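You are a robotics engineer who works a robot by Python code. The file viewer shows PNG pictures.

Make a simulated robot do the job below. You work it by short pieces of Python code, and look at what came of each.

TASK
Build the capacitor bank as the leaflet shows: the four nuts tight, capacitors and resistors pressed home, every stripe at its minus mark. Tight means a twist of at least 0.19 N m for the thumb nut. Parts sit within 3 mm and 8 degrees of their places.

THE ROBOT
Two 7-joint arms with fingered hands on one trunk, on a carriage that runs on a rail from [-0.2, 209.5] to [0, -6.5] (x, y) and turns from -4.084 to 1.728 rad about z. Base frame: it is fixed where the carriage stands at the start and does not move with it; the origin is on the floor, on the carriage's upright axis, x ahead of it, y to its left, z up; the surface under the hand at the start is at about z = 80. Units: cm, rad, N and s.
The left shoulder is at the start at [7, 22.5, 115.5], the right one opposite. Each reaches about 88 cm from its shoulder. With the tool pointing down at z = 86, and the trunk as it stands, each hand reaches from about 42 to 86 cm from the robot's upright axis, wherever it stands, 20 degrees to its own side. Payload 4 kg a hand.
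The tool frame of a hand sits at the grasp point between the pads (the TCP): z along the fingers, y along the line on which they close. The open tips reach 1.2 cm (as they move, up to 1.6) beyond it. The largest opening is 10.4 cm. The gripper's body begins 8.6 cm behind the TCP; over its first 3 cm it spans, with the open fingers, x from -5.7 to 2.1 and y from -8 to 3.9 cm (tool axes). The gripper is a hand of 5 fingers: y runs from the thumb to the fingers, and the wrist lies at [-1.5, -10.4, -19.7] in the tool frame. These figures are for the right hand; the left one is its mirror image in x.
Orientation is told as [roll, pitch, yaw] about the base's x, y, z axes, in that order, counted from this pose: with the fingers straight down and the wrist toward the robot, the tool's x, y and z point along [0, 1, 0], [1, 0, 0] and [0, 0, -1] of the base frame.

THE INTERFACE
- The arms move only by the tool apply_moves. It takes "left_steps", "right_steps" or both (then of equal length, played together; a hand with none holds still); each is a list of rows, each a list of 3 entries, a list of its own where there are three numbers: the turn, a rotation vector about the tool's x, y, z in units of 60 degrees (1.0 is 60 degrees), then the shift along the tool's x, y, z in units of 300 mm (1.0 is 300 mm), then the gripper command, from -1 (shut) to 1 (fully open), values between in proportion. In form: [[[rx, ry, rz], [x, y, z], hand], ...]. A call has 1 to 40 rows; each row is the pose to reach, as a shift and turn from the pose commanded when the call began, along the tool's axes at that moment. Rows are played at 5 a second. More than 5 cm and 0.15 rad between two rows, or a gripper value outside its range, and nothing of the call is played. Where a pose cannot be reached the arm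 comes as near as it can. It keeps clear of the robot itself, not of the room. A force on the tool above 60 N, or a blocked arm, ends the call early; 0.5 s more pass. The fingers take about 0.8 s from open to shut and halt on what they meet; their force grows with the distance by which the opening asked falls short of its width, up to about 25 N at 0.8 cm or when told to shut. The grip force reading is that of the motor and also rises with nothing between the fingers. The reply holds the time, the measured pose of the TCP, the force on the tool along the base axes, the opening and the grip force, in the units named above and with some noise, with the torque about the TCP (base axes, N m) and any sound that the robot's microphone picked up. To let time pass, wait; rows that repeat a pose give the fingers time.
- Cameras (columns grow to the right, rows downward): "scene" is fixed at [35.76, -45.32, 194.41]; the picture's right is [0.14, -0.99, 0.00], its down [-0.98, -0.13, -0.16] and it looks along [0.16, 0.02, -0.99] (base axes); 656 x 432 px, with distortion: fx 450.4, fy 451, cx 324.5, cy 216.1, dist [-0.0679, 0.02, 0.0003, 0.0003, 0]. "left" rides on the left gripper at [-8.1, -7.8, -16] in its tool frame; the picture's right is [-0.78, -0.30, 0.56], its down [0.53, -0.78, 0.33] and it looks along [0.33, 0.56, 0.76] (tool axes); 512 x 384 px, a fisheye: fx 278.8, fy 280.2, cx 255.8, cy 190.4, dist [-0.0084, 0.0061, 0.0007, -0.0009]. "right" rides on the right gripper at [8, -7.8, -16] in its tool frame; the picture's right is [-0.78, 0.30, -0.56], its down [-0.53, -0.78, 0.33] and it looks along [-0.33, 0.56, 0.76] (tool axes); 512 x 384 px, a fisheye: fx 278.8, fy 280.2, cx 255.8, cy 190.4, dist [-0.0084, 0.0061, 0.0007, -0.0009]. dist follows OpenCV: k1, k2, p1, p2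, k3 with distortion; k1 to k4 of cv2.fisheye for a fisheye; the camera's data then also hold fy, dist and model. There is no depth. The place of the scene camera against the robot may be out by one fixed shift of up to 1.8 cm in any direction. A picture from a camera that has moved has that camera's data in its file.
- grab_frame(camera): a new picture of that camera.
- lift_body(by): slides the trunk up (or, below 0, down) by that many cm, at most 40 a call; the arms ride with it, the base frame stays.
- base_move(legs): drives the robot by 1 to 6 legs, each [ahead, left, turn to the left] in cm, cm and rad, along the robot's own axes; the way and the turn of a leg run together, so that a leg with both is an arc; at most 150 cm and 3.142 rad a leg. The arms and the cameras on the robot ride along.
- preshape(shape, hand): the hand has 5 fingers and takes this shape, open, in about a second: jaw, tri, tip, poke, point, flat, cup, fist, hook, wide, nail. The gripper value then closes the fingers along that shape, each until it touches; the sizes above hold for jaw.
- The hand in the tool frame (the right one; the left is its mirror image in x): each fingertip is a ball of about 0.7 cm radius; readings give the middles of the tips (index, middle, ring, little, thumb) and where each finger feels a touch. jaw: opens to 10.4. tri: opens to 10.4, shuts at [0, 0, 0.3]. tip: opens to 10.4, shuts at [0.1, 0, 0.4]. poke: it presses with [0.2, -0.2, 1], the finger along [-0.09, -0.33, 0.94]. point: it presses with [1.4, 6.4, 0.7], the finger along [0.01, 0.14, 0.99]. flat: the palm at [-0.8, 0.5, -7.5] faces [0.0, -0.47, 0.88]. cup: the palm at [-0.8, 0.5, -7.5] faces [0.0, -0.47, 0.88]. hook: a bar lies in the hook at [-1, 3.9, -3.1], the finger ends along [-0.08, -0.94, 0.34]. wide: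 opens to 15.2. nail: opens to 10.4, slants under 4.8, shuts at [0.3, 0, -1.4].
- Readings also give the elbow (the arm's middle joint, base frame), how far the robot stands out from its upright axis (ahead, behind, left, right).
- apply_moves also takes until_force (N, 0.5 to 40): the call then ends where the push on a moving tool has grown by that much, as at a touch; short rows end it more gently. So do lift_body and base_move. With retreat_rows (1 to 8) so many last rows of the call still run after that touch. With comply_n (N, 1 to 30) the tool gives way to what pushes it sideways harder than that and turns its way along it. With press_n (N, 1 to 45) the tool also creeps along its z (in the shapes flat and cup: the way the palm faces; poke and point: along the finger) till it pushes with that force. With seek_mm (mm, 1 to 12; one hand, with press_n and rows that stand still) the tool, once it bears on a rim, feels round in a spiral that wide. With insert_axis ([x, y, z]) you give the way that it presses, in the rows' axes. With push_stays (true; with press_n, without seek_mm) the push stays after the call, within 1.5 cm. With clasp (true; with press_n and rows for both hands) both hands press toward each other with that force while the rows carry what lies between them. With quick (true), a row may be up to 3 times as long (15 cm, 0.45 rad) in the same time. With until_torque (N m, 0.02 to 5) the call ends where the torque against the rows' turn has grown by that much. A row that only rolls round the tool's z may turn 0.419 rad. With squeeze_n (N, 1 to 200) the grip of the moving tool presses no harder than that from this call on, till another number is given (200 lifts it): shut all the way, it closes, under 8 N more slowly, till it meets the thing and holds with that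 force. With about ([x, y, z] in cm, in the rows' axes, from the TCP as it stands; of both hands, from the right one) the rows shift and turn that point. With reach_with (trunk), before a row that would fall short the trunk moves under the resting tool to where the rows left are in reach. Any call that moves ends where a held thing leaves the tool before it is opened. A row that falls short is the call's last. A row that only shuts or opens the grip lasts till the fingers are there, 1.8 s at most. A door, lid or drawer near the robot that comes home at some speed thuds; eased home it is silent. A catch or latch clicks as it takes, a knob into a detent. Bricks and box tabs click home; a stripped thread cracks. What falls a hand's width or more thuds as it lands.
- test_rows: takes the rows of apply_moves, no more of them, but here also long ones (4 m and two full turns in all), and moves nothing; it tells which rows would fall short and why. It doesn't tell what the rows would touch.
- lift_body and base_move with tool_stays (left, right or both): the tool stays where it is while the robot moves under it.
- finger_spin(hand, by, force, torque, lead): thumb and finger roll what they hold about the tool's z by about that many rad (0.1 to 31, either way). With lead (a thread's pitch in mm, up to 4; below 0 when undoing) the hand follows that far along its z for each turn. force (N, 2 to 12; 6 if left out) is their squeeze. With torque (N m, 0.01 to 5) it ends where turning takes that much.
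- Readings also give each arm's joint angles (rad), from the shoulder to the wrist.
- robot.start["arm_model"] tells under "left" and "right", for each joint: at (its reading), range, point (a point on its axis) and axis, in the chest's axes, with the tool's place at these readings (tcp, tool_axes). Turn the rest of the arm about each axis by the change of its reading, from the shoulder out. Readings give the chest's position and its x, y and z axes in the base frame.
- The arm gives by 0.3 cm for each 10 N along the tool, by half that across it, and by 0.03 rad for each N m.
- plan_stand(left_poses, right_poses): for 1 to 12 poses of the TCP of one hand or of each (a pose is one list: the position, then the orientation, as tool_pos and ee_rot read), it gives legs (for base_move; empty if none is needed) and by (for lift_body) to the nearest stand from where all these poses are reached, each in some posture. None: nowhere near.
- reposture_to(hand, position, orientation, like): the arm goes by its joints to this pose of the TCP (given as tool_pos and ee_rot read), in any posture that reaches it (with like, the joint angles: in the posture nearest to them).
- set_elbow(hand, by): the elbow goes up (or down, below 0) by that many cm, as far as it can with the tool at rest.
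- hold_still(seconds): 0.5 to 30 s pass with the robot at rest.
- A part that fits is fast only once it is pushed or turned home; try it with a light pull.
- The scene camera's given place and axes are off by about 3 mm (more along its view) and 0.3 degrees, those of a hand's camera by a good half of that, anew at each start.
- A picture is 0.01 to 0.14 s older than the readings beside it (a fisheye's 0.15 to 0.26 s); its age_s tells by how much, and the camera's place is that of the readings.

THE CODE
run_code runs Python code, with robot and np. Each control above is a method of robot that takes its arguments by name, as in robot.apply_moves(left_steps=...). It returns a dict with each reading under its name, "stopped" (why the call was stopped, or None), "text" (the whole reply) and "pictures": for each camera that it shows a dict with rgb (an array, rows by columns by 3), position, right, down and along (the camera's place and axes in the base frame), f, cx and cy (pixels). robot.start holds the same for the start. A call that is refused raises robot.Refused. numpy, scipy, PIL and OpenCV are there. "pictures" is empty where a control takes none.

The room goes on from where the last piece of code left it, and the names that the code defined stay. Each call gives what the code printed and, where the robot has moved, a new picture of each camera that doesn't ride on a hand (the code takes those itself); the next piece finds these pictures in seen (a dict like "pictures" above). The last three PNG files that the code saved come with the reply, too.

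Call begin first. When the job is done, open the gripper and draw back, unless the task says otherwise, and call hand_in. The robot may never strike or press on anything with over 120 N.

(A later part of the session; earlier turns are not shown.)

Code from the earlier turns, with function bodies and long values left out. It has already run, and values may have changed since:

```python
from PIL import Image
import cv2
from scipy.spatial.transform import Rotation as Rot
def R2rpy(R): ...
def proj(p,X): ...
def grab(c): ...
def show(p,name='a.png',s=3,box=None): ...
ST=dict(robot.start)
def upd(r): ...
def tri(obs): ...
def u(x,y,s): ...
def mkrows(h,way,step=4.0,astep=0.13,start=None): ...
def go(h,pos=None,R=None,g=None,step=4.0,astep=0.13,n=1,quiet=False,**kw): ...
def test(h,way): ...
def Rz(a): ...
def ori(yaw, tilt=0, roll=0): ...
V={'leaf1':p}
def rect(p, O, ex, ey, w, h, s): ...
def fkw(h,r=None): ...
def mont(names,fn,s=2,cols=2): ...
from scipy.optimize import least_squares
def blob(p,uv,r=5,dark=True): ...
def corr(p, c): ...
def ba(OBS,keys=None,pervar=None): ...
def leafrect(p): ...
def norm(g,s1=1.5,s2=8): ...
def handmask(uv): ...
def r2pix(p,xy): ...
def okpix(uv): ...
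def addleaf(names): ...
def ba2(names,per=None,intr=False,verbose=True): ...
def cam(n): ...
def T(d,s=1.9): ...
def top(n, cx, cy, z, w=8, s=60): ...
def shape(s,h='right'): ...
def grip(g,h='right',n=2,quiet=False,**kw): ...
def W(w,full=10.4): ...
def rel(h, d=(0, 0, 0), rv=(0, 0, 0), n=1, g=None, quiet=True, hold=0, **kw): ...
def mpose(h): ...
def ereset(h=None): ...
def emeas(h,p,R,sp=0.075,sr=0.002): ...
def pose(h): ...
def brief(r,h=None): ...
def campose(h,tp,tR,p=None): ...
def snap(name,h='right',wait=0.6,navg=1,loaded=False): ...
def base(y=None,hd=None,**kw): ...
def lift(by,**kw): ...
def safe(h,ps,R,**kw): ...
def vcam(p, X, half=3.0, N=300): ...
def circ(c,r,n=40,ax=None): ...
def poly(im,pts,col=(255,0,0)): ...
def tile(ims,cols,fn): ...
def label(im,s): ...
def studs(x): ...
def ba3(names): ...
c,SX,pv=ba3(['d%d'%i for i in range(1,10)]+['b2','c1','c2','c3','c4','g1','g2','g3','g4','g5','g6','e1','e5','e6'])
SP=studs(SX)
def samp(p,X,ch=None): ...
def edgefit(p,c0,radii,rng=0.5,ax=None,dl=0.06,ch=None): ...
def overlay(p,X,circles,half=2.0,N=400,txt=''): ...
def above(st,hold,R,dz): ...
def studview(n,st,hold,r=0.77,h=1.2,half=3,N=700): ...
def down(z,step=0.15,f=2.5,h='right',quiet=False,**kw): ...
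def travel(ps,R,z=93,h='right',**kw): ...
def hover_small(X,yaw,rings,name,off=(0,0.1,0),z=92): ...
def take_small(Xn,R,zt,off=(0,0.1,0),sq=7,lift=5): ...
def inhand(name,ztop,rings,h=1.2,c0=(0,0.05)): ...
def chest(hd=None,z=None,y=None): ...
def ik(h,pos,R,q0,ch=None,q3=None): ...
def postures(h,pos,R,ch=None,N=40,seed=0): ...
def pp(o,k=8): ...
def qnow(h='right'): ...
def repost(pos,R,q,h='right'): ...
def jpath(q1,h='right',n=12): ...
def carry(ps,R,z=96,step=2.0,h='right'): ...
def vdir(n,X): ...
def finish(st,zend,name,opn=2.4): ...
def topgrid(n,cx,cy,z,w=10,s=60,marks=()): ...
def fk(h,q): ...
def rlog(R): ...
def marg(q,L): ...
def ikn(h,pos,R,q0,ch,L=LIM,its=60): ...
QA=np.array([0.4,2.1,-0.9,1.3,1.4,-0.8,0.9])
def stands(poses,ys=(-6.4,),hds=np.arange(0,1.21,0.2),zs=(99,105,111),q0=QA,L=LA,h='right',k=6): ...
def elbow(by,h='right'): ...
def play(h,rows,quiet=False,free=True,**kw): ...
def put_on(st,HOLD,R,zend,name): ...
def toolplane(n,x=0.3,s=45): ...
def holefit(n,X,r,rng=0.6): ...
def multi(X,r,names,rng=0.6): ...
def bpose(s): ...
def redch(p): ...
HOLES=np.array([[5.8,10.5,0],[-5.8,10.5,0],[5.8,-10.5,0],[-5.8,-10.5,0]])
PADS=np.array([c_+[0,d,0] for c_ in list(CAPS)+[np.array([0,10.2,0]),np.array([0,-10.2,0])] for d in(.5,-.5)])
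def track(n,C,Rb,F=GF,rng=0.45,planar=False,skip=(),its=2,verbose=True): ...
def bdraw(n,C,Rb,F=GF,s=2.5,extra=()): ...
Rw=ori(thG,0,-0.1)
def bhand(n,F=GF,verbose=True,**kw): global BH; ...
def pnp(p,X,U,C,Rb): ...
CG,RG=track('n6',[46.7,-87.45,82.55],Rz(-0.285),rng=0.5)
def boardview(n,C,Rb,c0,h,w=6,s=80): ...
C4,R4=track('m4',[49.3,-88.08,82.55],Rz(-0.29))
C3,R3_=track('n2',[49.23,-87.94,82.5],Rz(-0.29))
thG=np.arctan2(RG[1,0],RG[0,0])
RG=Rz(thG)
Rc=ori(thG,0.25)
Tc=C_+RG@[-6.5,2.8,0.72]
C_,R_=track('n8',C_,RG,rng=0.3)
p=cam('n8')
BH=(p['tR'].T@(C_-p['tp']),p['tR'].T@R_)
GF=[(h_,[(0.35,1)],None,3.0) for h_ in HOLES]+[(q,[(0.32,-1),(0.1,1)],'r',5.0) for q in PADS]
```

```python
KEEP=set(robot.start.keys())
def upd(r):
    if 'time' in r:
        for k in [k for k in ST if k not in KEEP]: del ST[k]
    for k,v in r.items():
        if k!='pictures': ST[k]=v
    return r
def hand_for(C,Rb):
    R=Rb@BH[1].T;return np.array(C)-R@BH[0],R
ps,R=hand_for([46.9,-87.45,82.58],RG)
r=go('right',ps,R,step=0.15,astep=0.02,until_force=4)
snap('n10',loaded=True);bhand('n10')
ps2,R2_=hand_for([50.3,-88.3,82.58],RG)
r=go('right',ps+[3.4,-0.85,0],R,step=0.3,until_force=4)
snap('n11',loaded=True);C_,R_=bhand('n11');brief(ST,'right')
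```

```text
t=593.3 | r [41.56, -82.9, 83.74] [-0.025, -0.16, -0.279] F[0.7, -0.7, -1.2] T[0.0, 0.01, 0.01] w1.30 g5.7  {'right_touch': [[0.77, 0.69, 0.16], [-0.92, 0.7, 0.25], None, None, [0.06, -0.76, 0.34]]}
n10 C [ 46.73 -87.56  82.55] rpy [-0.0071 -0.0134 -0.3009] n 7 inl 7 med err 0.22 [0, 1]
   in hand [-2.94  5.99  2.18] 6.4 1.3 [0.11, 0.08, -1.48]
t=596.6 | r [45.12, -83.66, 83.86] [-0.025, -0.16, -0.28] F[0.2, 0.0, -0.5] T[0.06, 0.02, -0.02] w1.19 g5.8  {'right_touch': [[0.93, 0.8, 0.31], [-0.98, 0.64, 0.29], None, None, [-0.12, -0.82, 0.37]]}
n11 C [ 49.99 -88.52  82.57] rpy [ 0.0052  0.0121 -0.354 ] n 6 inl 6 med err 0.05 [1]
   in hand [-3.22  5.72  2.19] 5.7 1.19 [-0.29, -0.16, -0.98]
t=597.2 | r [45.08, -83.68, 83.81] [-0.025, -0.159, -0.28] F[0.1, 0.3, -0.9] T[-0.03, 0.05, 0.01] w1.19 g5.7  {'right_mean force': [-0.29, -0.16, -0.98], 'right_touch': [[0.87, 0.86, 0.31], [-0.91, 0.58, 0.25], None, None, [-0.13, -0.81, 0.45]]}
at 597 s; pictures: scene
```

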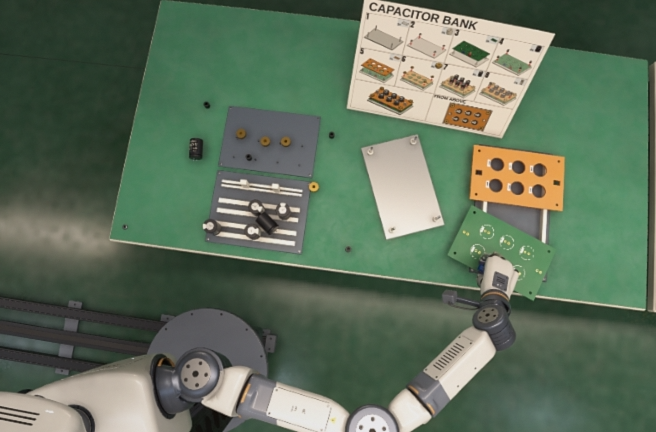

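```python
def touches(k=4,h='right'):
    T=[]
    for i in range(k):
        r=upd(robot.hold_still(seconds=0.5));t=r.get(h+'_touch') or [None]*5;T.append([x if x is not None else [np.nan]*3 for x in t])
    import warnings
    with warnings.catch_warnings():
        warnings.simplefilter('ignore');return np.nanmean(np.array(T,float),0)
def inboard(P): return ((np.array(P)-BH[0])@BH[1]).round(2)
T_=touches();print(inboard(T_[[0,1,4]]));print(inboard(np.array(ST['right_fingertips'])[[0,1,4]]))
tile([vcam(cam('n11'),cam('n11')['tp'],3,600)[0]],1,'a.png')
```

```text
[[-5.42  3.82  0.89]
 [-5.51  2.    0.88]
 [-6.95  2.67  0.57]]
[[-4.89  3.81  0.89]
 [-4.92  2.05  0.96]
 [-7.42  2.71  0.56]]
at 599 s; pictures: scene, a.png
```

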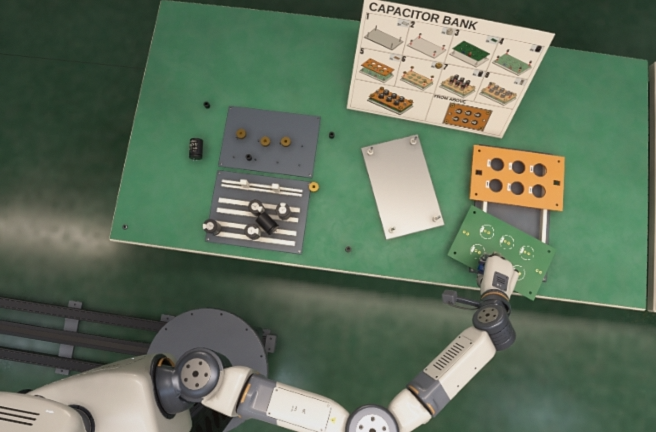

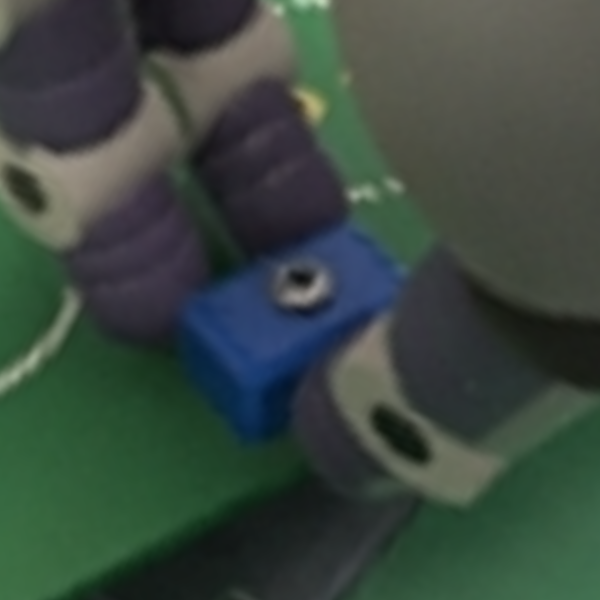

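```python
r=grip(-1,n=4,squeeze_n=18)
snap('n12',loaded=True);C_,R_=bhand('n12')
rel('right',(0,0,0.8),n=8,quiet=False)
for i in range(3):
    snap('n13',wait=1.5,loaded=True);C_,R_=bhand('n13',rng=0.6)
print(inboard(touches(2)[[0,1,4]]))
Image.fromarray(bdraw('n13',C_,R_,s=2)).save('a.png')
```

```text
w 1.12 f 18.2 [[0.87, 1.26, 0.36], [-0.89, 1.06, 0.26], [-2.5, -0.41, -6.52], [-3.64, -0.47, -6.98], [-0.02, -1.18, 0.35]] [0.5, 0.6, -1.5] {'right_touch': [[0.91, 0.77, 0.31], [-0.78, 0.67, 0.25], None, None, [-0.08, -0.68, 0.34]]}
n12 C [ 50.27 -88.4   82.61] rpy [-0.0048 -0.0001 -0.3188] n 6 inl 6 med err 0.08 [0, 1]
   in hand [-3.02  5.91  2.14] 18.0 1.1 [-0.16, 0.02, -1.39]
t=602.5 | r [45.19, -83.86, 84.45] [-0.025, -0.156, -0.278] F[0.2, -0.3, -1.4] T[0.03, 0.09, -0.02] w1.13 g17.9  {'right_touch': [[0.94, 0.85, 0.28], [-0.79, 0.72, 0.29], None, None, [-0.04, -0.74, 0.41]]}
n13 C [ 50.35 -88.39  83.08] rpy [ 0.0416  0.0226 -0.3075] n 8 inl 8 med err 0.1 [0, 1, 3]
   in hand [-2.9   5.89  2.4 ] 18.3 1.13 [-0.18, 0.08, -1.64]
n13 C [ 50.28 -88.41  83.1 ] rpy [ 0.0489  0.0212 -0.32  ] n 8 inl 8 med err 0.07 [0, 1, 3]
   in hand [-2.95  5.84  2.37] 17.7 1.12 [-0.05, 0.11, -1.47]
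n13 C [ 50.28 -88.41  83.1 ] rpy [ 0.0492  0.0217 -0.3199] n 8 inl 8 med err 0.05 [0, 1, 3]
   in hand [-2.95  5.83  2.37] 18.2 1.12 [-0.03, -0.04, -1.4]
[[-5.45  3.72  0.87]
 [-5.47  2.01  0.96]
 [-6.89  2.73  0.58]]
at 608 s; pictures: scene, a.png
```

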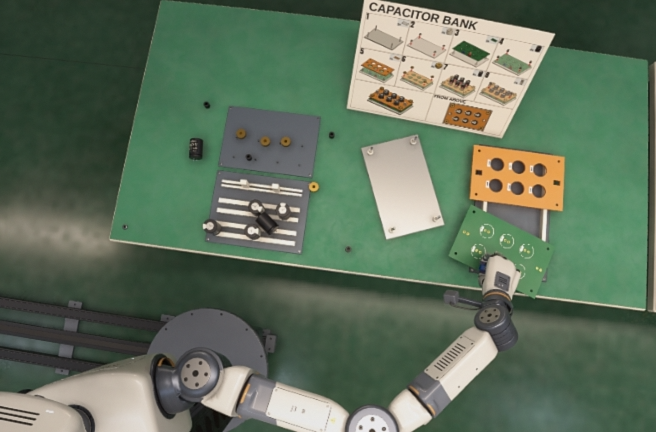

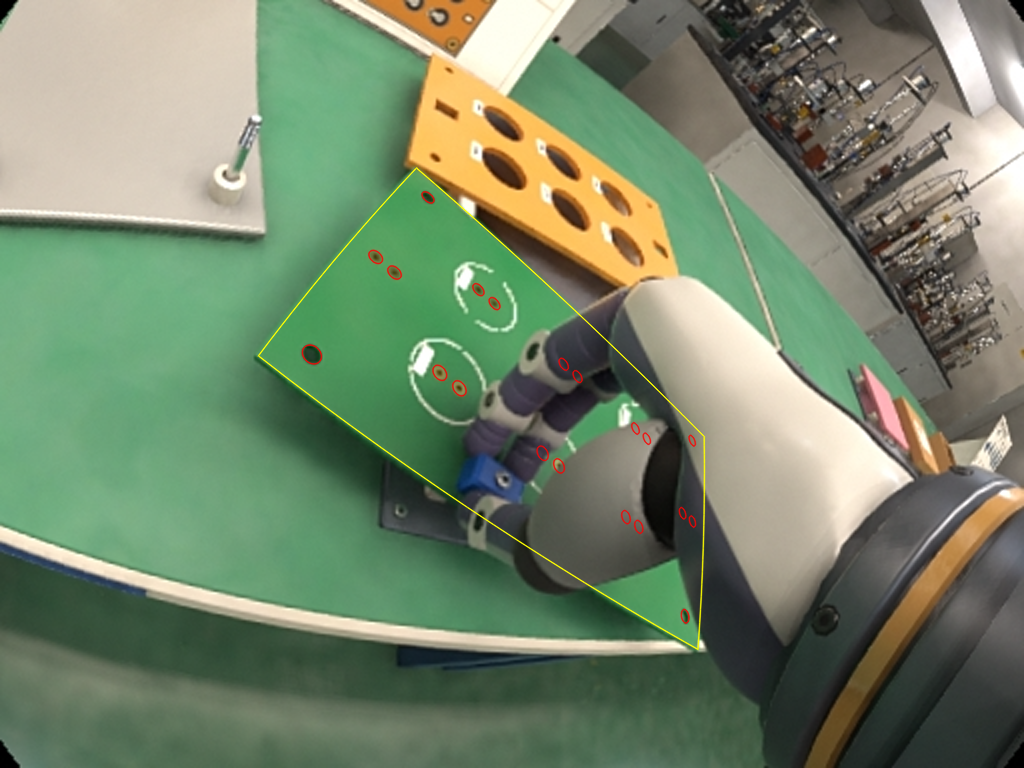

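```python
rel('right',(0,0,1.0),n=8,quiet=False)
for i in range(3):
    snap('n14',wait=2,loaded=False);C_,R_=bhand('n14',rng=0.5)
print(inboard(touches(2)[[0,1,4]]))
for q in [[7.15,11.9,0],[7.15,-11.9,0],[-7.15,-11.9,0],[-7.15,11.9,0]]: print((C_+R_@q).round(2))
```

```text
t=609.9 | r [45.16, -83.85, 85.34] [-0.025, -0.156, -0.278] F[-0.3, 0.3, -0.1] T[0.05, 0.08, 0.02] w1.12 g17.8  {'right_touch': [[0.92, 0.8, 0.29], [-0.89, 0.71, 0.25], None, None, [0.08, -0.67, 0.42]]}
n14 C [ 50.22 -88.32  83.83] rpy [ 0.0775  0.0519 -0.3123] n 6 inl 6 med err 0.1 [0, 1, 3]
   in hand [-2.85  5.8   2.63] 17.6 1.11 [-0.06, 0.0, -1.54]
n14 C [ 50.22 -88.32  83.84] rpy [ 0.0776  0.052  -0.3122] n 6 inl 6 med err 0.1 [0, 1, 3]
   in hand [-2.85  5.8   2.63] 18.1 1.11 [0.05, 0.12, -1.62]
n14 C [ 50.08 -88.72  83.81] rpy [ 0.0555  0.0213 -0.3807] n 3 inl 3 med err 0.0 [1]
   in hand [-3.27  5.76  2.67] 18.0 1.14 [0.16, -0.13, -1.63]
[[-5.67  3.65  1.16]
 [-5.61  2.05  1.36]
 [-7.06  2.7   0.8 ]]
[ 61.14 -80.35  84.31]
[  52.28 -102.4    82.99]
[ 39.01 -97.09  83.3 ]
[ 47.87 -75.03  84.62]
at 617 s; pictures: scene
```

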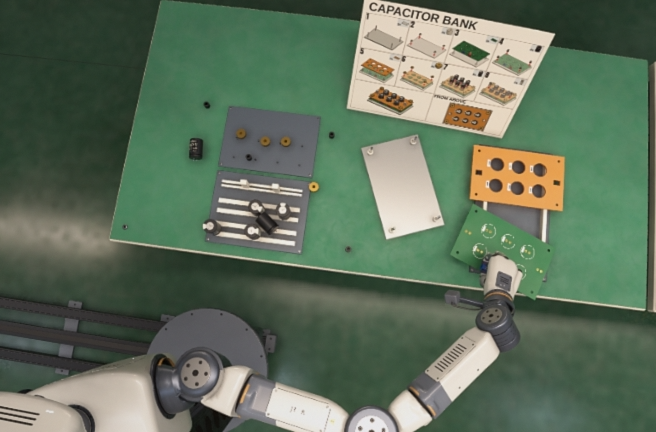

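```python
snap('n15',navg=2);p=cam('n15')
C_,R_=track('n15',[50.22,-88.32,83.84],Rot.from_euler('xyz',[0.0776,0.052,-0.3122]).as_matrix(),rng=0.5)
Image.fromarray(bdraw('n15',C_,R_,s=2.5)).save('a.png');brief(ST,'right')
```

```text
n15 C [ 50.12 -88.46  83.85] rpy [ 0.0836  0.0507 -0.3355] n 6 inl 6 med err 0.0 [0, 1, 3]
t=617.5 | r [45.15, -83.86, 85.34] [-0.026, -0.157, -0.279] F[0.5, 0.5, -1.8] T[0.1, 0.1, 0.01] w1.18 g18.0  {'right_mean force': [0.02, 0.29, -1.88], 'right_touch': [[0.82, 0.84, 0.27], [-0.8, 0.72, 0.3], None, None, [-0.08, -0.69, 0.41]]}
at 618 s; pictures: scene, a.png
```

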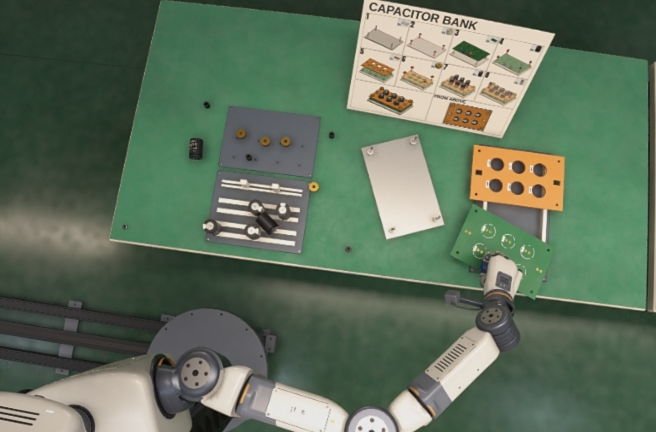

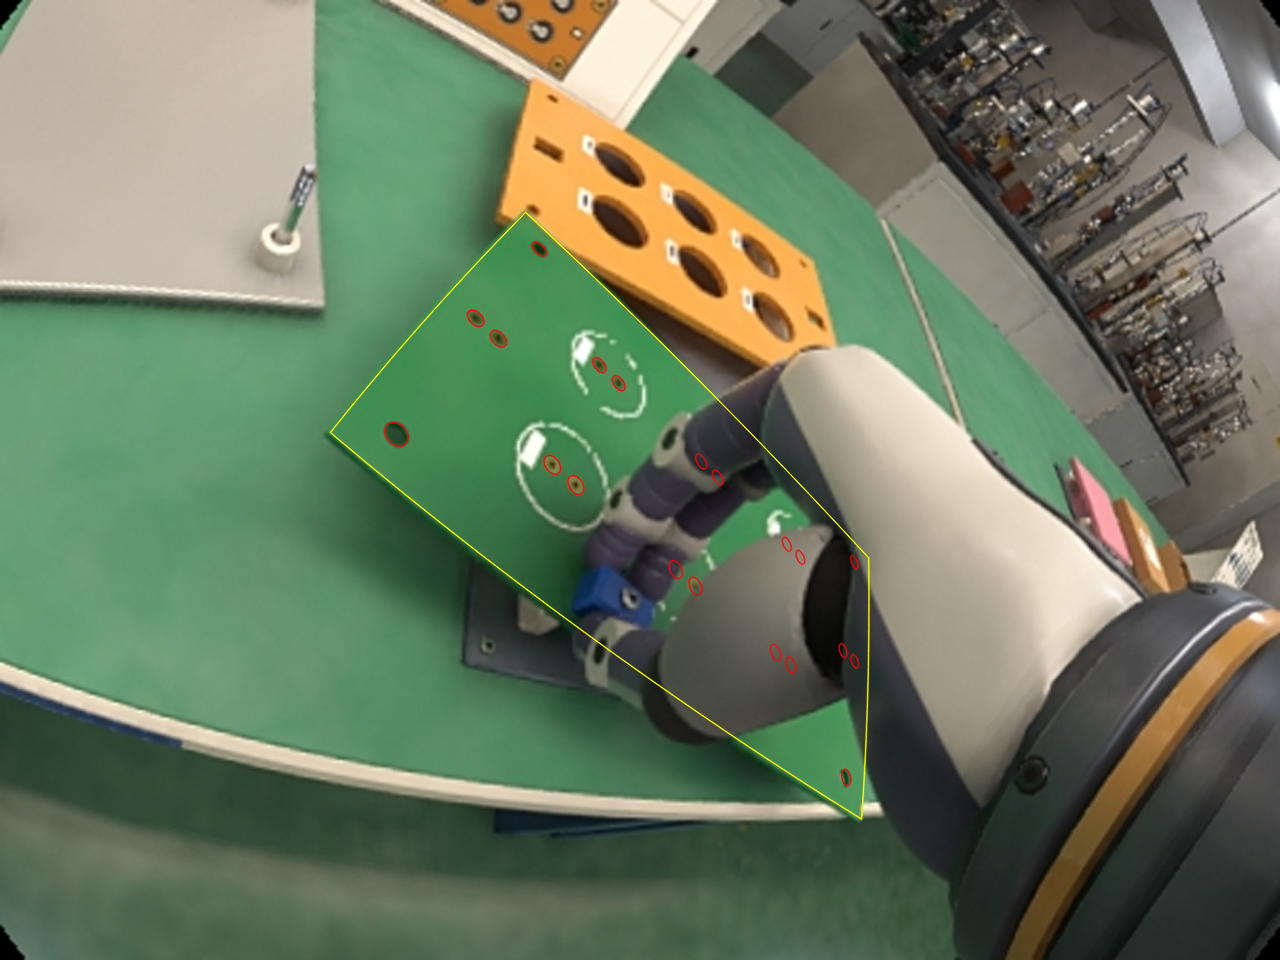

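```python
p=cam('n15');BH=(p['tR'].T@(C_-p['tp']),p['tR'].T@R_)
rel('right',(0,0,-1.6),n=10)
r=grip(W(0.45),n=4,squeeze_n=200)
r=grip(W(0.45),n=4)
snap('n16');p=cam('n16');C_,R_=track('n16',[50.2,-88.4,82.7],Rz(-0.325),rng=0.6);BH=(p['tR'].T@(C_-p['tp']),p['tR'].T@R_)
print(inboard(touches(2)[[0,1,4]]))
rel('right',(0,0,0.8),n=6);snap('n16');bhand('n16',rng=0.6)
rel('right',(0,0,1.2),n=6)
for i in range(6):
    snap('n16',wait=1.5);C_,R_=bhand('n16',rng=0.6)
```

```text
w 0.88 f 13.5 [[0.96, 0.88, 0.32], [-0.95, 1.16, 0.32], [-2.48, -0.42, -6.57], [-3.71, -0.49, -7.09], [0.04, -0.98, 0.15]] [1.2, 0.0, -1.1] {'right_touch': [[0.44, 0.76, 0.32], [-0.78, 0.74, 0.32], None, None, [-0.28, -0.68, 0.54]]}
w 0.88 f 14.8 [[0.81, 0.96, 0.34], [-1.14, 1.17, 0.37], [-2.48, -0.42, -6.57], [-3.71, -0.49, -7.09], [-0.09, -1.07, 0.26]] [0.2, -0.2, -1.3] {'right_touch': [[0.38, 0.66, 0.43], [-0.86, 0.76, 0.24], None, None, [-0.47, -0.82, 0.63]]}
n16 C [ 38.03 -77.8   96.64] rpy [-0.8553 -0.1271 -1.9042] n 2 inl 2 med err 0.0 []
[[ 1.18 16.13 -1.63]
 [ 2.41 16.28 -1.56]
 [ 2.05 15.65 -2.93]]
n16 C [ 38.35 -78.19  97.24] rpy [-0.8442 -0.1884 -1.9062] n 3 inl 3 med err 0.0 []
   in hand [  3.12  -6.   -13.76] 15.6 0.94 [-0.06, -0.04, -1.8]
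n16 C [ 38.89 -79.03  97.68] rpy [-0.8269 -0.2699 -1.9826] n 4 inl 3 med err 0.01 []
   in hand [  2.52  -5.39 -12.86] 15.0 0.93 [-0.05, 0.29, -1.71]
n16 C [ 38.9  -79.03  97.67] rpy [-0.8268 -0.2699 -1.9829] n 4 inl 3 med err 0.01 []
   in hand [  2.52  -5.39 -12.85] 14.6 0.88 [0.07, -0.1, -1.57]
n16 C [ 39.97 -79.18  96.44] rpy [-0.8155 -0.308  -2.0179] n 3 inl 3 med err 0.0 []
   in hand [  2.71  -4.53 -11.48] 13.8 0.88 [0.03, 0.0, -1.6]
n16 C [ 39.96 -79.16  96.45] rpy [-0.8168 -0.3048 -2.0163] n 5 inl 3 med err 0.11 []
   in hand [  2.74  -4.54 -11.48] 13.8 0.88 [0.11, 0.12, -1.68]
n16 C [ 39.95 -79.14  96.44] rpy [-0.8176 -0.3033 -2.0155] n 5 inl 3 med err 0.12 []
   in hand [  2.75  -4.55 -11.48] 14.4 0.88 [0.02, -0.07, -1.73]
n16 C [ 40.01 -79.13  96.49] rpy [-0.8144 -0.3091 -2.0055] n 5 inl 2 med err 1.28 []
   in hand [  2.77  -4.49 -11.52] 14.1 0.88 [0.15, -0.09, -1.75]
at 637 s; pictures: scene
```

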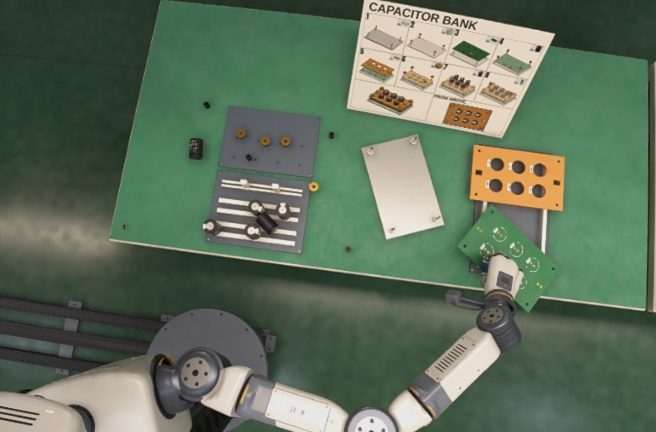

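```python
snap('n17',navg=2);show(V['n17'],'a.png',2);brief(ST,'right')
```

```text
t=637.3 | r [45.09, -83.85, 85.9] [-0.025, -0.157, -0.281] F[-0.3, -0.2, -1.6] T[0.1, 0.07, 0.01] w0.88 g14.6  {'right_mean force': [-0.11, -0.06, -1.46], 'right_touch': [[0.73, 0.79, 0.62], [-0.95, 0.73, 0.36], None, None, [-0.52, -0.74, 0.58]]}
at 637 s; pictures: scene, a.png
```

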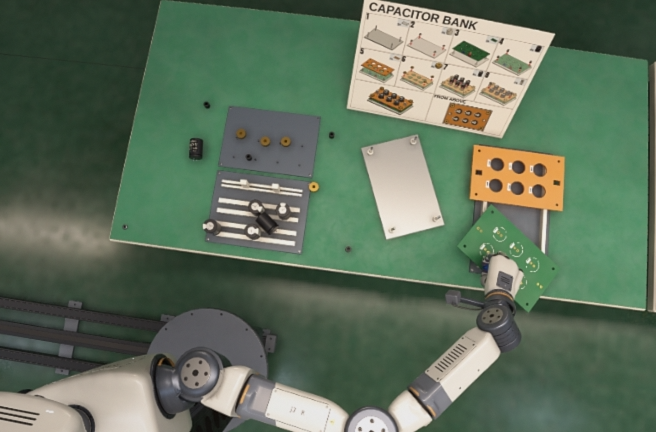

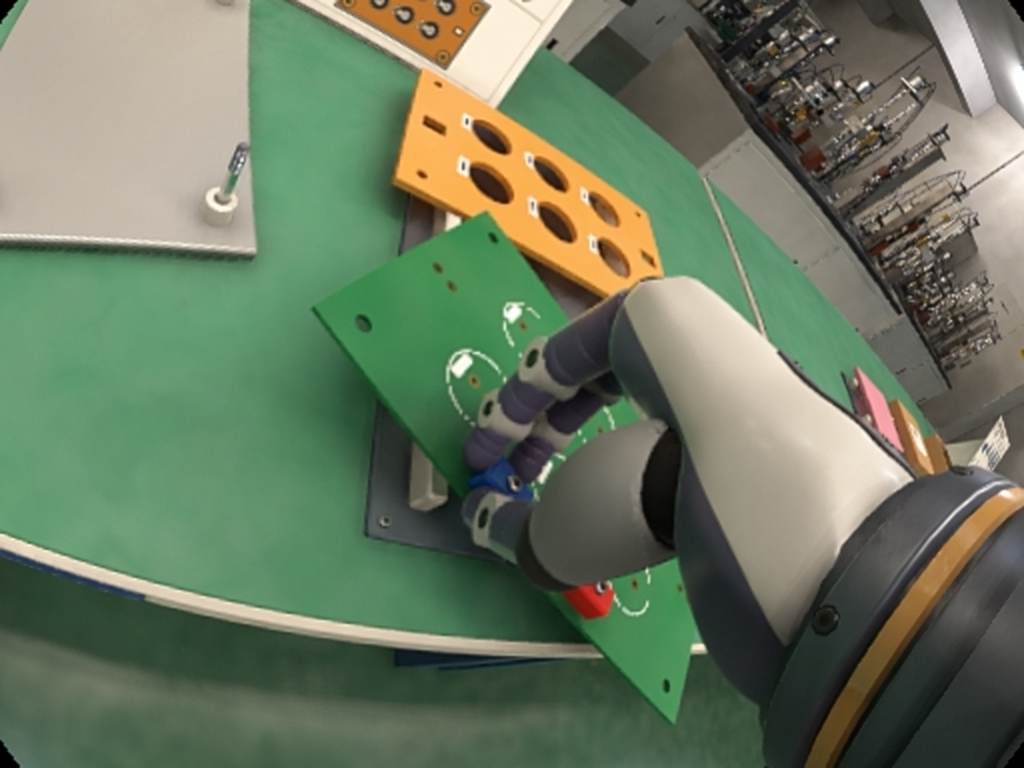

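```python
p=cam('n17')
U=np.array([u(*q,2) for q in [(493,238),(363,323),(667,686),(438,268),(452,286),(474,381)]]);X=np.array([HOLES[0],HOLES[1],HOLES[3],PADS[12],PADS[13],PADS[6]])
C_,R_=pnp(p,X,U,np.array([49,-89,84.]),Rz(-0.6));C_,R_=track('n17',C_,R_,rng=0.25);BH=(p['tR'].T@(C_-p['tp']),p['tR'].T@R_)
for q in [[7.15,11.9,0],[7.15,-11.9,0],[-7.15,-11.9,0],[-7.15,11.9,0]]: print((C_+R_@q).round(2))
print(inboard(touches(2)[[0,1,4]]))
ps,R=hand_for([50.8,-89.0,83.6],Rz(-0.3));print(ps,R2rpy(R));print(test('right',[(ps,R),(ps-[0,0,1.2],R)])['text'])
```

```text
pnp rms 0.12
n17 C [ 48.66 -89.97  83.95] rpy [ 0.0951  0.0966 -0.5941] n 5 inl 5 med err 0.13 [0, 1, 3]
[ 61.28 -84.2   84.38]
[  47.83 -103.71   82.13]
[ 36.04 -95.75  83.51]
[ 49.48 -76.24  85.76]
[[-5.79  4.15  0.52]
 [-5.48  2.61  1.04]
 [-7.02  2.62  0.36]]
[ 45.53217529 -83.97029184  84.62170747] [-0.14985467 -0.21817134  0.04146497]
every row is in reach
right fingertips at the last pose, as now bent (base frame): [[46.5, -83.2, 83.3], [46.8, -84.9, 83.5], [43.7, -85.5, 90.1], [43.5, -86.6, 90.7], [44.6, -84.1, 83.1]]
at 638 s; pictures: scene
```

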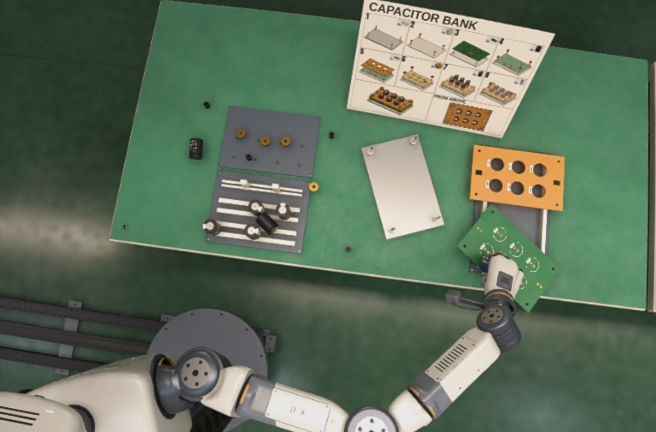

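```python
ps,R=hand_for([48.66,-89.97,84.6],Rz(-0.594));go('right',ps,R,step=0.2,astep=0.02)
ps,R=hand_for([50.8,-89.0,84.3],Rz(-0.3));go('right',ps,R,step=0.3,astep=0.025)
snap('n18',navg=2);C_,R_=bhand('n18',rng=0.5)
Image.fromarray(bdraw('n18',C_,R_,s=2)).save('a.png')
```

```text
t=640.3 | r [45.01, -83.64, 85.69] [-0.153, -0.223, -0.249] F[0.5, -0.7, -1.6] T[0.09, 0.02, -0.02] w0.88 g14.0  {'right_touch': [[0.72, 0.85, 0.61], [-0.87, 0.76, 0.26], None, None, [-0.47, -0.82, 0.46]]}
t=643.2 | r [45.61, -84.03, 85.31] [-0.152, -0.224, 0.041] F[-0.3, 1.2, -2.1] T[0.1, 0.03, 0.01] w0.88 g13.7  {'right_touch': [[0.78, 0.71, 0.71], [-0.89, 0.9, 0.27], None, None, [-0.31, -0.81, 0.67]]}
n18 C [ 50.79 -89.04  84.22] rpy [ 0.0028 -0.002  -0.3024] n 7 inl 7 med err 0.18 [0, 1, 3]
   in hand [-4.88  4.71  2.9 ] 14.4 0.88 [0.37, 0.06, -1.37]
at 644 s; pictures: scene, a.png
```

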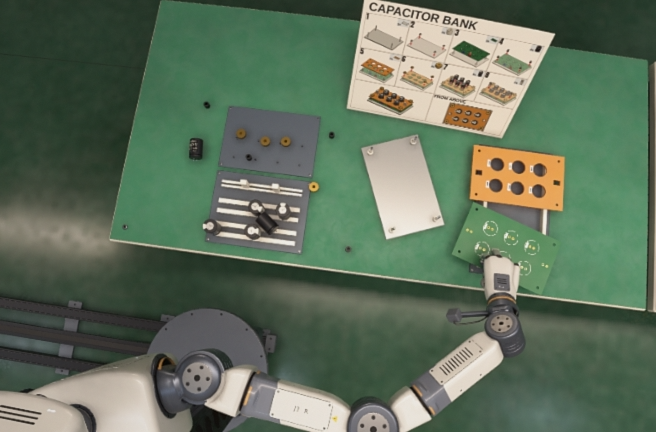

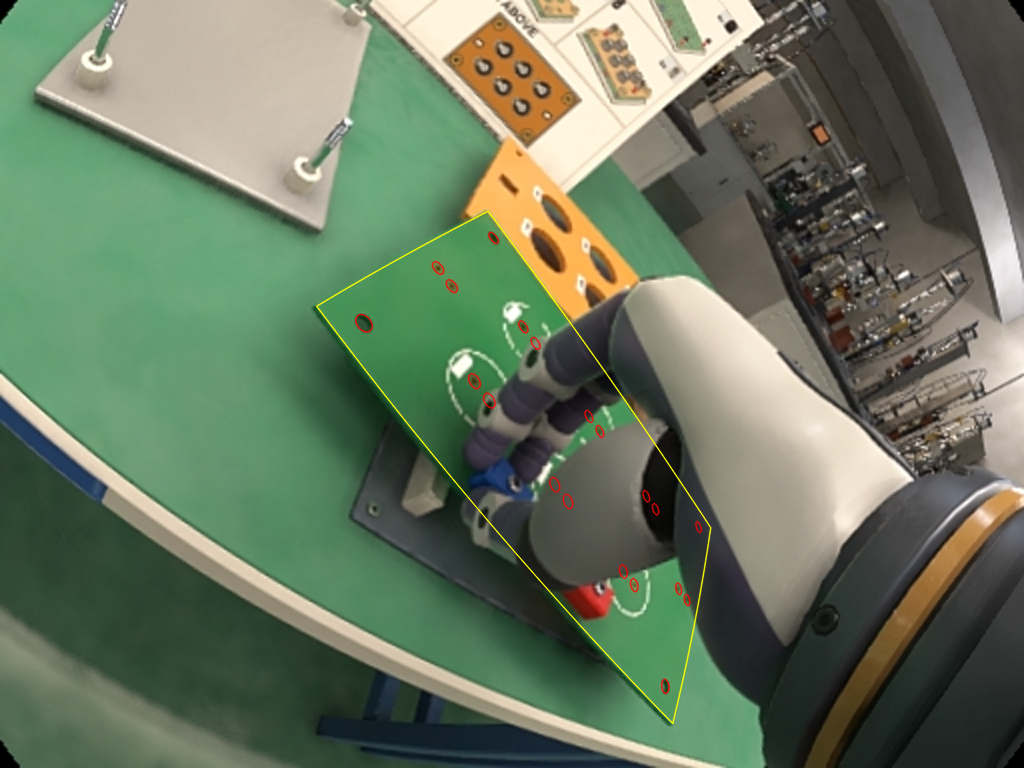

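```python
CP=np.array([SX[0],SX[1],85.2]);thP=SX[2]-np.pi/2;print(CP,thP,qnow(),ST['right_elbow'])
goal=hand_for(CP+[0,0,2],Rz(thP));print(goal[0],R2rpy(goal[1]))
low=hand_for([CP[0],CP[1],82.1],Rz(thP))
stands([goal,low],hds=(0.4,0.6,0.8,1.0),zs=(102,),q0=QA);
print(test('right',[hand_for([50.8,-89,87.5],Rz(-0.3)),hand_for([57,-76,87.5],Rz(-0.75)),goal])['text'])
```

```text
[ 64.01560622 -62.24605687  85.2       ] -1.1899051748595402 [ 1.485  2.161 -1.58   0.939  2.34  -0.92  -1.154] [10.65, -58.3, 103.54]
[ 64.60560121 -54.96557011  88.25410745] [-0.15294496 -0.21701396 -0.84593048]
m0.46 y-6.4 hd0.40 z102 [[0.02, 2.1, -0.45, 1.76, 1.09, -1.12, 1.61, 28.0, -51.0, 119.0], [-0.12, 2.08, -0.45, 1.76, 1.01, -1.05, 1.76, 30.0, -51.0, 118.0]]
m0.40 y-6.4 hd0.60 z102 [[0.63, 2.16, -1.04, 1.81, 1.02, -1.13, 1.53, 27.0, -50.0, 117.0], [0.54, 2.11, -1.11, 1.82, 0.93, -1.05, 1.69, 29.0, -50.0, 116.0]]
m0.20 y-6.4 hd0.80 z102 [[0.97, 2.37, -1.39, 1.81, 0.99, -1.1, 1.43, 26.0, -48.0, 115.0], [0.92, 2.31, -1.51, 1.82, 0.89, -1.01, 1.6, 28.0, -48.0, 115.0]]
m0.06 y-6.4 hd1.00 z102 [[0.19, 2.51, -1.77, 1.75, 1.09, -0.28, 2.0, 38.0, -29.0, 128.0], [0.31, 2.41, -1.8, 1.75, 0.86, -0.4, 2.18, 39.0, -32.0, 125.0]]
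every row is in reach
right fingertips at the last pose, as now bent (base frame): [[65.8, -55.1, 88.1], [64.6, -56.5, 88.3], [62.3, -54.5, 95.0], [61.3, -55.0, 95.6], [63.9, -54.3, 87.9]]
at 644 s; pictures: scene
```

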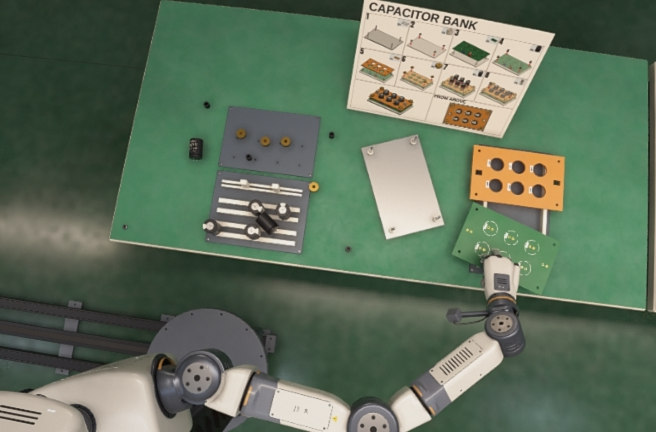

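```python
def bgo(C,th,step=0.7,astep=0.025,**kw):
    ps,R=hand_for(C,Rz(th));return go('right',ps,R,step=step,astep=astep,quiet=True,**kw)
def bcheck(n,F=GF,**kw):
    global BH
    old=BH;snap(n);C,Rb=bhand(n,F,**kw)
    if np.linalg.norm(BH[0]-old[0])>0.6: BH=old;raise RuntimeError('board moved or fit lost')
    print('   q',qnow(),ST['right_elbow']);return C,Rb
bgo([50.8,-89,87.8],-0.3,step=0.4);bcheck('o1')
A=np.array([50.8,-89,87.8]);B=CP+[0,0,2.6]
for s in (0.25,0.5,0.75,1.0):
    bgo(A+(B-A)*s,-0.3+(thP+0.3)*s);C_,R_=bcheck('o2')
Image.fromarray(bdraw('o2',C_,R_,s=2.5,extra=[(v,0.3) for v in SP.values()])).save('a.png')
```

```text
o1 C [ 50.66 -88.69  88.25] rpy [ 0.0017  0.0069 -0.2702] n 6 inl 4 med err 0.44 [0, 1]
   in hand [-4.62  4.63  2.33] 15.7 0.98 [-0.3, 0.05, -1.5]
Traceback (most recent call last):
  File "code94", line 9, in <module>
    bgo([50.8,-89,87.8],-0.3,step=0.4);bcheck('o1')
                                       ~~~~~~^^^^^^
  File "code94", line 7, in bcheck
    if np.linalg.norm(BH[0]-old[0])>0.6: BH=old;raise RuntimeError('board moved or fit lost')
                                                ^^^^^^^^^^^^^^^^^^^^^^^^^^^^^^^^^^^^^^^^^^^^^
RuntimeError: board moved or fit lost
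at 647 s; pictures: scene
```

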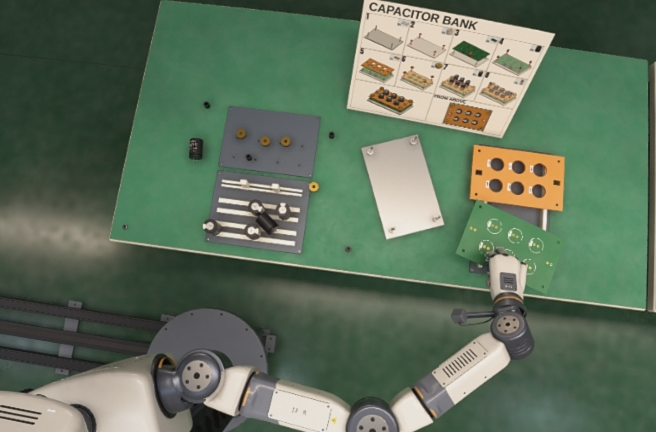

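```python
from scipy.ndimage import gaussian_filter
TS=20
def bimg(p,C,Rb,ch):
    a,b=np.meshgrid(np.arange(-7.0,7.01,1/TS),np.arange(-11.7,11.71,1/TS),indexing='ij')
    X=C+np.stack([a,b,0*a],-1)@Rb.T;return samp(p,X,ch),np.stack([a,b,0*a],-1)
def whit(p):
    a=p['rgb'].astype(float);return (a[...,0]+10)/(a[...,1]+10)
def gmask(p):
    w=(whit(p)>0.72)|(p['rgb'][...,2].astype(int)>p['rgb'][...,1].astype(int)+5)|(p['rgb'].max(2)<25)
    m=cv2.morphologyEx(w.astype(np.uint8),cv2.MORPH_OPEN,cv2.getStructuringElement(cv2.MORPH_ELLIPSE,(13,13)))
    return cv2.dilate(m,np.ones((9,9),np.uint8))==0
GT,GX=bimg(cam('m4'),C4,R4,whit(cam('m4')))
GVAL=np.ones(GT.shape,bool)
for c_ in HOLES: GVAL&=np.linalg.norm(GX-c_,axis=-1)>0.7
GVAL&=~((GX[...,0]<-4.9)&(np.abs(GX[...,1])<5.2))
GT=np.where(GVAL,GT-np.median(GT),0);GT=np.clip(GT,0.0,None)
def dtrack(n,C,Rb,blurs=(0.5,0.25,0.1,0.04),verbose=True,holes=True):
    p=cam(n);w=whit(p);m=gmask(p);C=np.array(C,float)
    bg=cv2.medianBlur((w*100).clip(0,255).astype(np.uint8),21)/100;wi=np.clip(w-bg,0,None)*m
    for bl in blurs:
        st=max(1,int(bl*TS*0.6));Tb=gaussian_filter(GT,bl*TS)[::st,::st];X=GX[::st,::st];sel=GVAL[::st,::st]&(gaussian_filter(GT,max(bl,0.12)*TS)[::st,::st]>0.012)
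        Y=C+X@Rb.T;uv=proj(p,Y.reshape(-1,3)).reshape(X.shape[:2]+(2,))
        ok=sel&(uv[...,0]>6)&(uv[...,0]<505)&(uv[...,1]>6)&(uv[...,1]<377)&(samp(p,Y,m.astype(float))>0.99)
        ppc=279/np.linalg.norm(C-p['position'])*0.8;ib=gaussian_filter(wi,max(bl*ppc,0.3));Xs=X[ok];Ts=Tb[ok]
        def res(x):
            v=samp(p,C+x[3:]+Xs@(Rot.from_rotvec(x[:3]).as_matrix()@Rb).T,ib)
            return np.r_[(v/np.sqrt((v**2).mean()+1e-9)-Ts/np.sqrt((Ts**2).mean())),x[:3]*(30 if bl>0.2 else 0),x[3:]*(2 if bl>0.2 else 0)]
        s=least_squares(res,np.zeros(6),x_scale=[.01]*3+[.1]*3,diff_step=None,max_nfev=30)
        C=C+s.x[3:];Rb=Rot.from_rotvec(s.x[:3]).as_matrix()@Rb
    cc=1-np.mean(s.fun[:-6]**2)/2
    if verbose: print(n,'C',C.round(2),'rpy',Rot.from_matrix(Rb).as_euler('xyz').round(4),'corr',round(cc,2),'pts',len(Xs))
    return C,Rb,cc
p=cam('n18');dtrack('n18',p['tp']+p['tR']@BH[0],p['tR']@BH[1])
p=cam('o1');C_,R_,cc=dtrack('o1',p['tp']+p['tR']@BH[0],p['tR']@BH[1]);print(p['tR'].T@(C_-p['tp']))
Image.fromarray(bdraw('o1',C_,R_,s=2.5)).save('a.png')
```

```text
n18 C [ 51.42 -89.27  83.71] rpy [ 0.0162 -0.0219 -0.2925] corr 0.73 pts 21577
o1 C [ 50.95 -88.72  87.63] rpy [ 0.0377 -0.0001 -0.2718] corr 0.74 pts 22872
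[-4.55714791  4.77495897  2.99109455]
at 647 s; pictures: a.png
```

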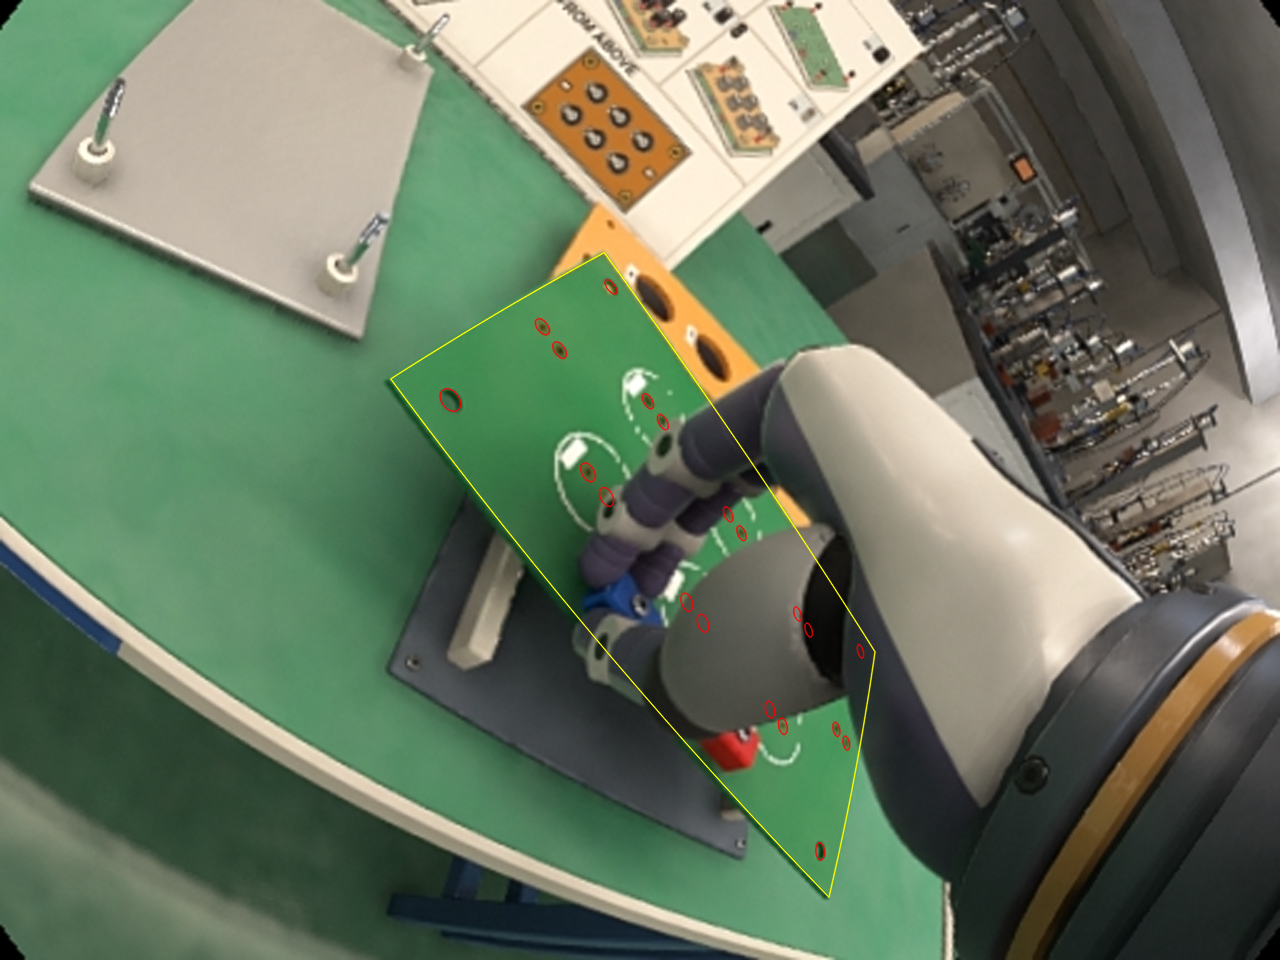

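```python
GF0=[(h_,[(0.35,0)],None,3.5) for h_ in HOLES]+[(q,[(0.32,-1),(0.1,1)],'r',4.5) for q in PADS]
def bfit(n,take=True,**kw):
    global BH
    if take: snap(n,navg=2,**kw)
    p=cam(n);C,Rb,cc=dtrack(n,p['tp']+p['tR']@BH[0],p['tR']@BH[1],verbose=False)
    try:
        C2,R2=track(n,C,Rb,GF0,rng=0.2,its=1)
        if np.linalg.norm(C2-C)<0.9: C,Rb=C2,R2
        else: print('feature fit rejected')
    except Exception as e: print('feature fit failed')
    BH=(p['tR'].T@(C-p['tp']),p['tR'].T@Rb)
    print('   corr %.2f'%cc,'in hand',BH[0].round(2),'terminal',(BH[0]+BH[1]@[-6.2,2.8,0.6]).round(2),ST['right_finger_force'],ST['right_gripper_width'],ST.get('right_mean force'),qnow(),ST['right_elbow'])
    if cc<0.45: raise RuntimeError('fit lost')
    return C,Rb
bfit('o1',False)
A=np.array([50.8,-89,87.8]);B=CP+[0,0,2.6]
for s in (0.25,0.5,0.75,1.0):
    bgo(A+(B-A)*s,-0.3+(thP+0.3)*s);C_,R_=bfit('o2')
Image.fromarray(bdraw('o2',C_,R_,s=2.5,extra=[(v,0.3) for v in SP.values()])).save('a.png')
```

```text
o1 C [ 50.99 -88.76  87.61] rpy [ 0.037   0.0001 -0.2714] n 7 inl 6 med err 0.12 [0, 1, 3]
   corr 0.74 in hand [-4.59  4.81  3.03] terminal [-0.36  0.04  0.58] 15.7 0.98 [-0.3, 0.05, -1.5] [ 1.41   2.161 -1.471  0.93   2.321 -0.97  -1.108] [11.2, -58.2, 104.92]
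o2 C [ 54.06 -82.22  87.24] rpy [ 0.0348  0.0682 -0.4978] n 7 inl 7 med err 0.19 [0, 1]
   corr 0.73 in hand [-4.46  4.73  3.64] terminal [-0.48  0.02  0.72] 13.4 0.86 [0.06, 0.45, -1.32] [ 0.93   2.306 -1.442  1.48   2.194 -0.405 -0.438] [10.26, -55.82, 114.76]
o2 C [ 56.65 -75.39  85.32] rpy [ 0.1507  0.268  -0.8206] n 2 inl 2 med err 0.0 [1, 3]
   corr 0.71 in hand [-4.01  3.26  5.76] terminal [-0.38 -0.18  1.11] 4.1 0.53 [0.17, 0.01, -0.57] [-0.171  2.519 -1.237  1.789  2.454  0.271  0.211] [28.4, -42.38, 128.09]
t=655.2 STOP: stopped in row 4 (right hand): the held thing left the tool; the commanded pose is now the measured one | r [55.75, -67.53, 89.13] [-0.289, -0.287, -0.436] F[0.0, 0.0, -0.7] T[0.0, 0.0, 0.0] w0.35 g0.0  {'right hand out of reach, approached as far as the arm can': 'row 4 (row 4: joint 2, 5 at its end (1 is at the shoulder); short by 0.4 cm and 0.017 rad)'}
feature fit failed
   corr 0.60 in hand [-3.78  2.95  5.15] terminal [-0.01 -0.15  0.38] 0.1 0.35 [-0.33, 0.23, 0.09] [-0.265  2.56  -1.192  1.836  2.679  0.33   0.063] [30.25, -40.26, 128.76]
o2 C [ 58.07 -75.98  83.14] rpy [-0.0391  0.5734 -1.0794] n 2 inl 2 med err 0.0 [2]
   corr 0.60 in hand [-5.16  3.69  9.05] terminal [-1.47  2.55  3.42] 0.0 0.35 [-0.36, 0.12, 0.19] [-0.274  2.564 -1.157  1.85   2.836  0.339 -0.08 ] [30.82, -39.94, 128.32]
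at 657 s; pictures: scene, a.png
```

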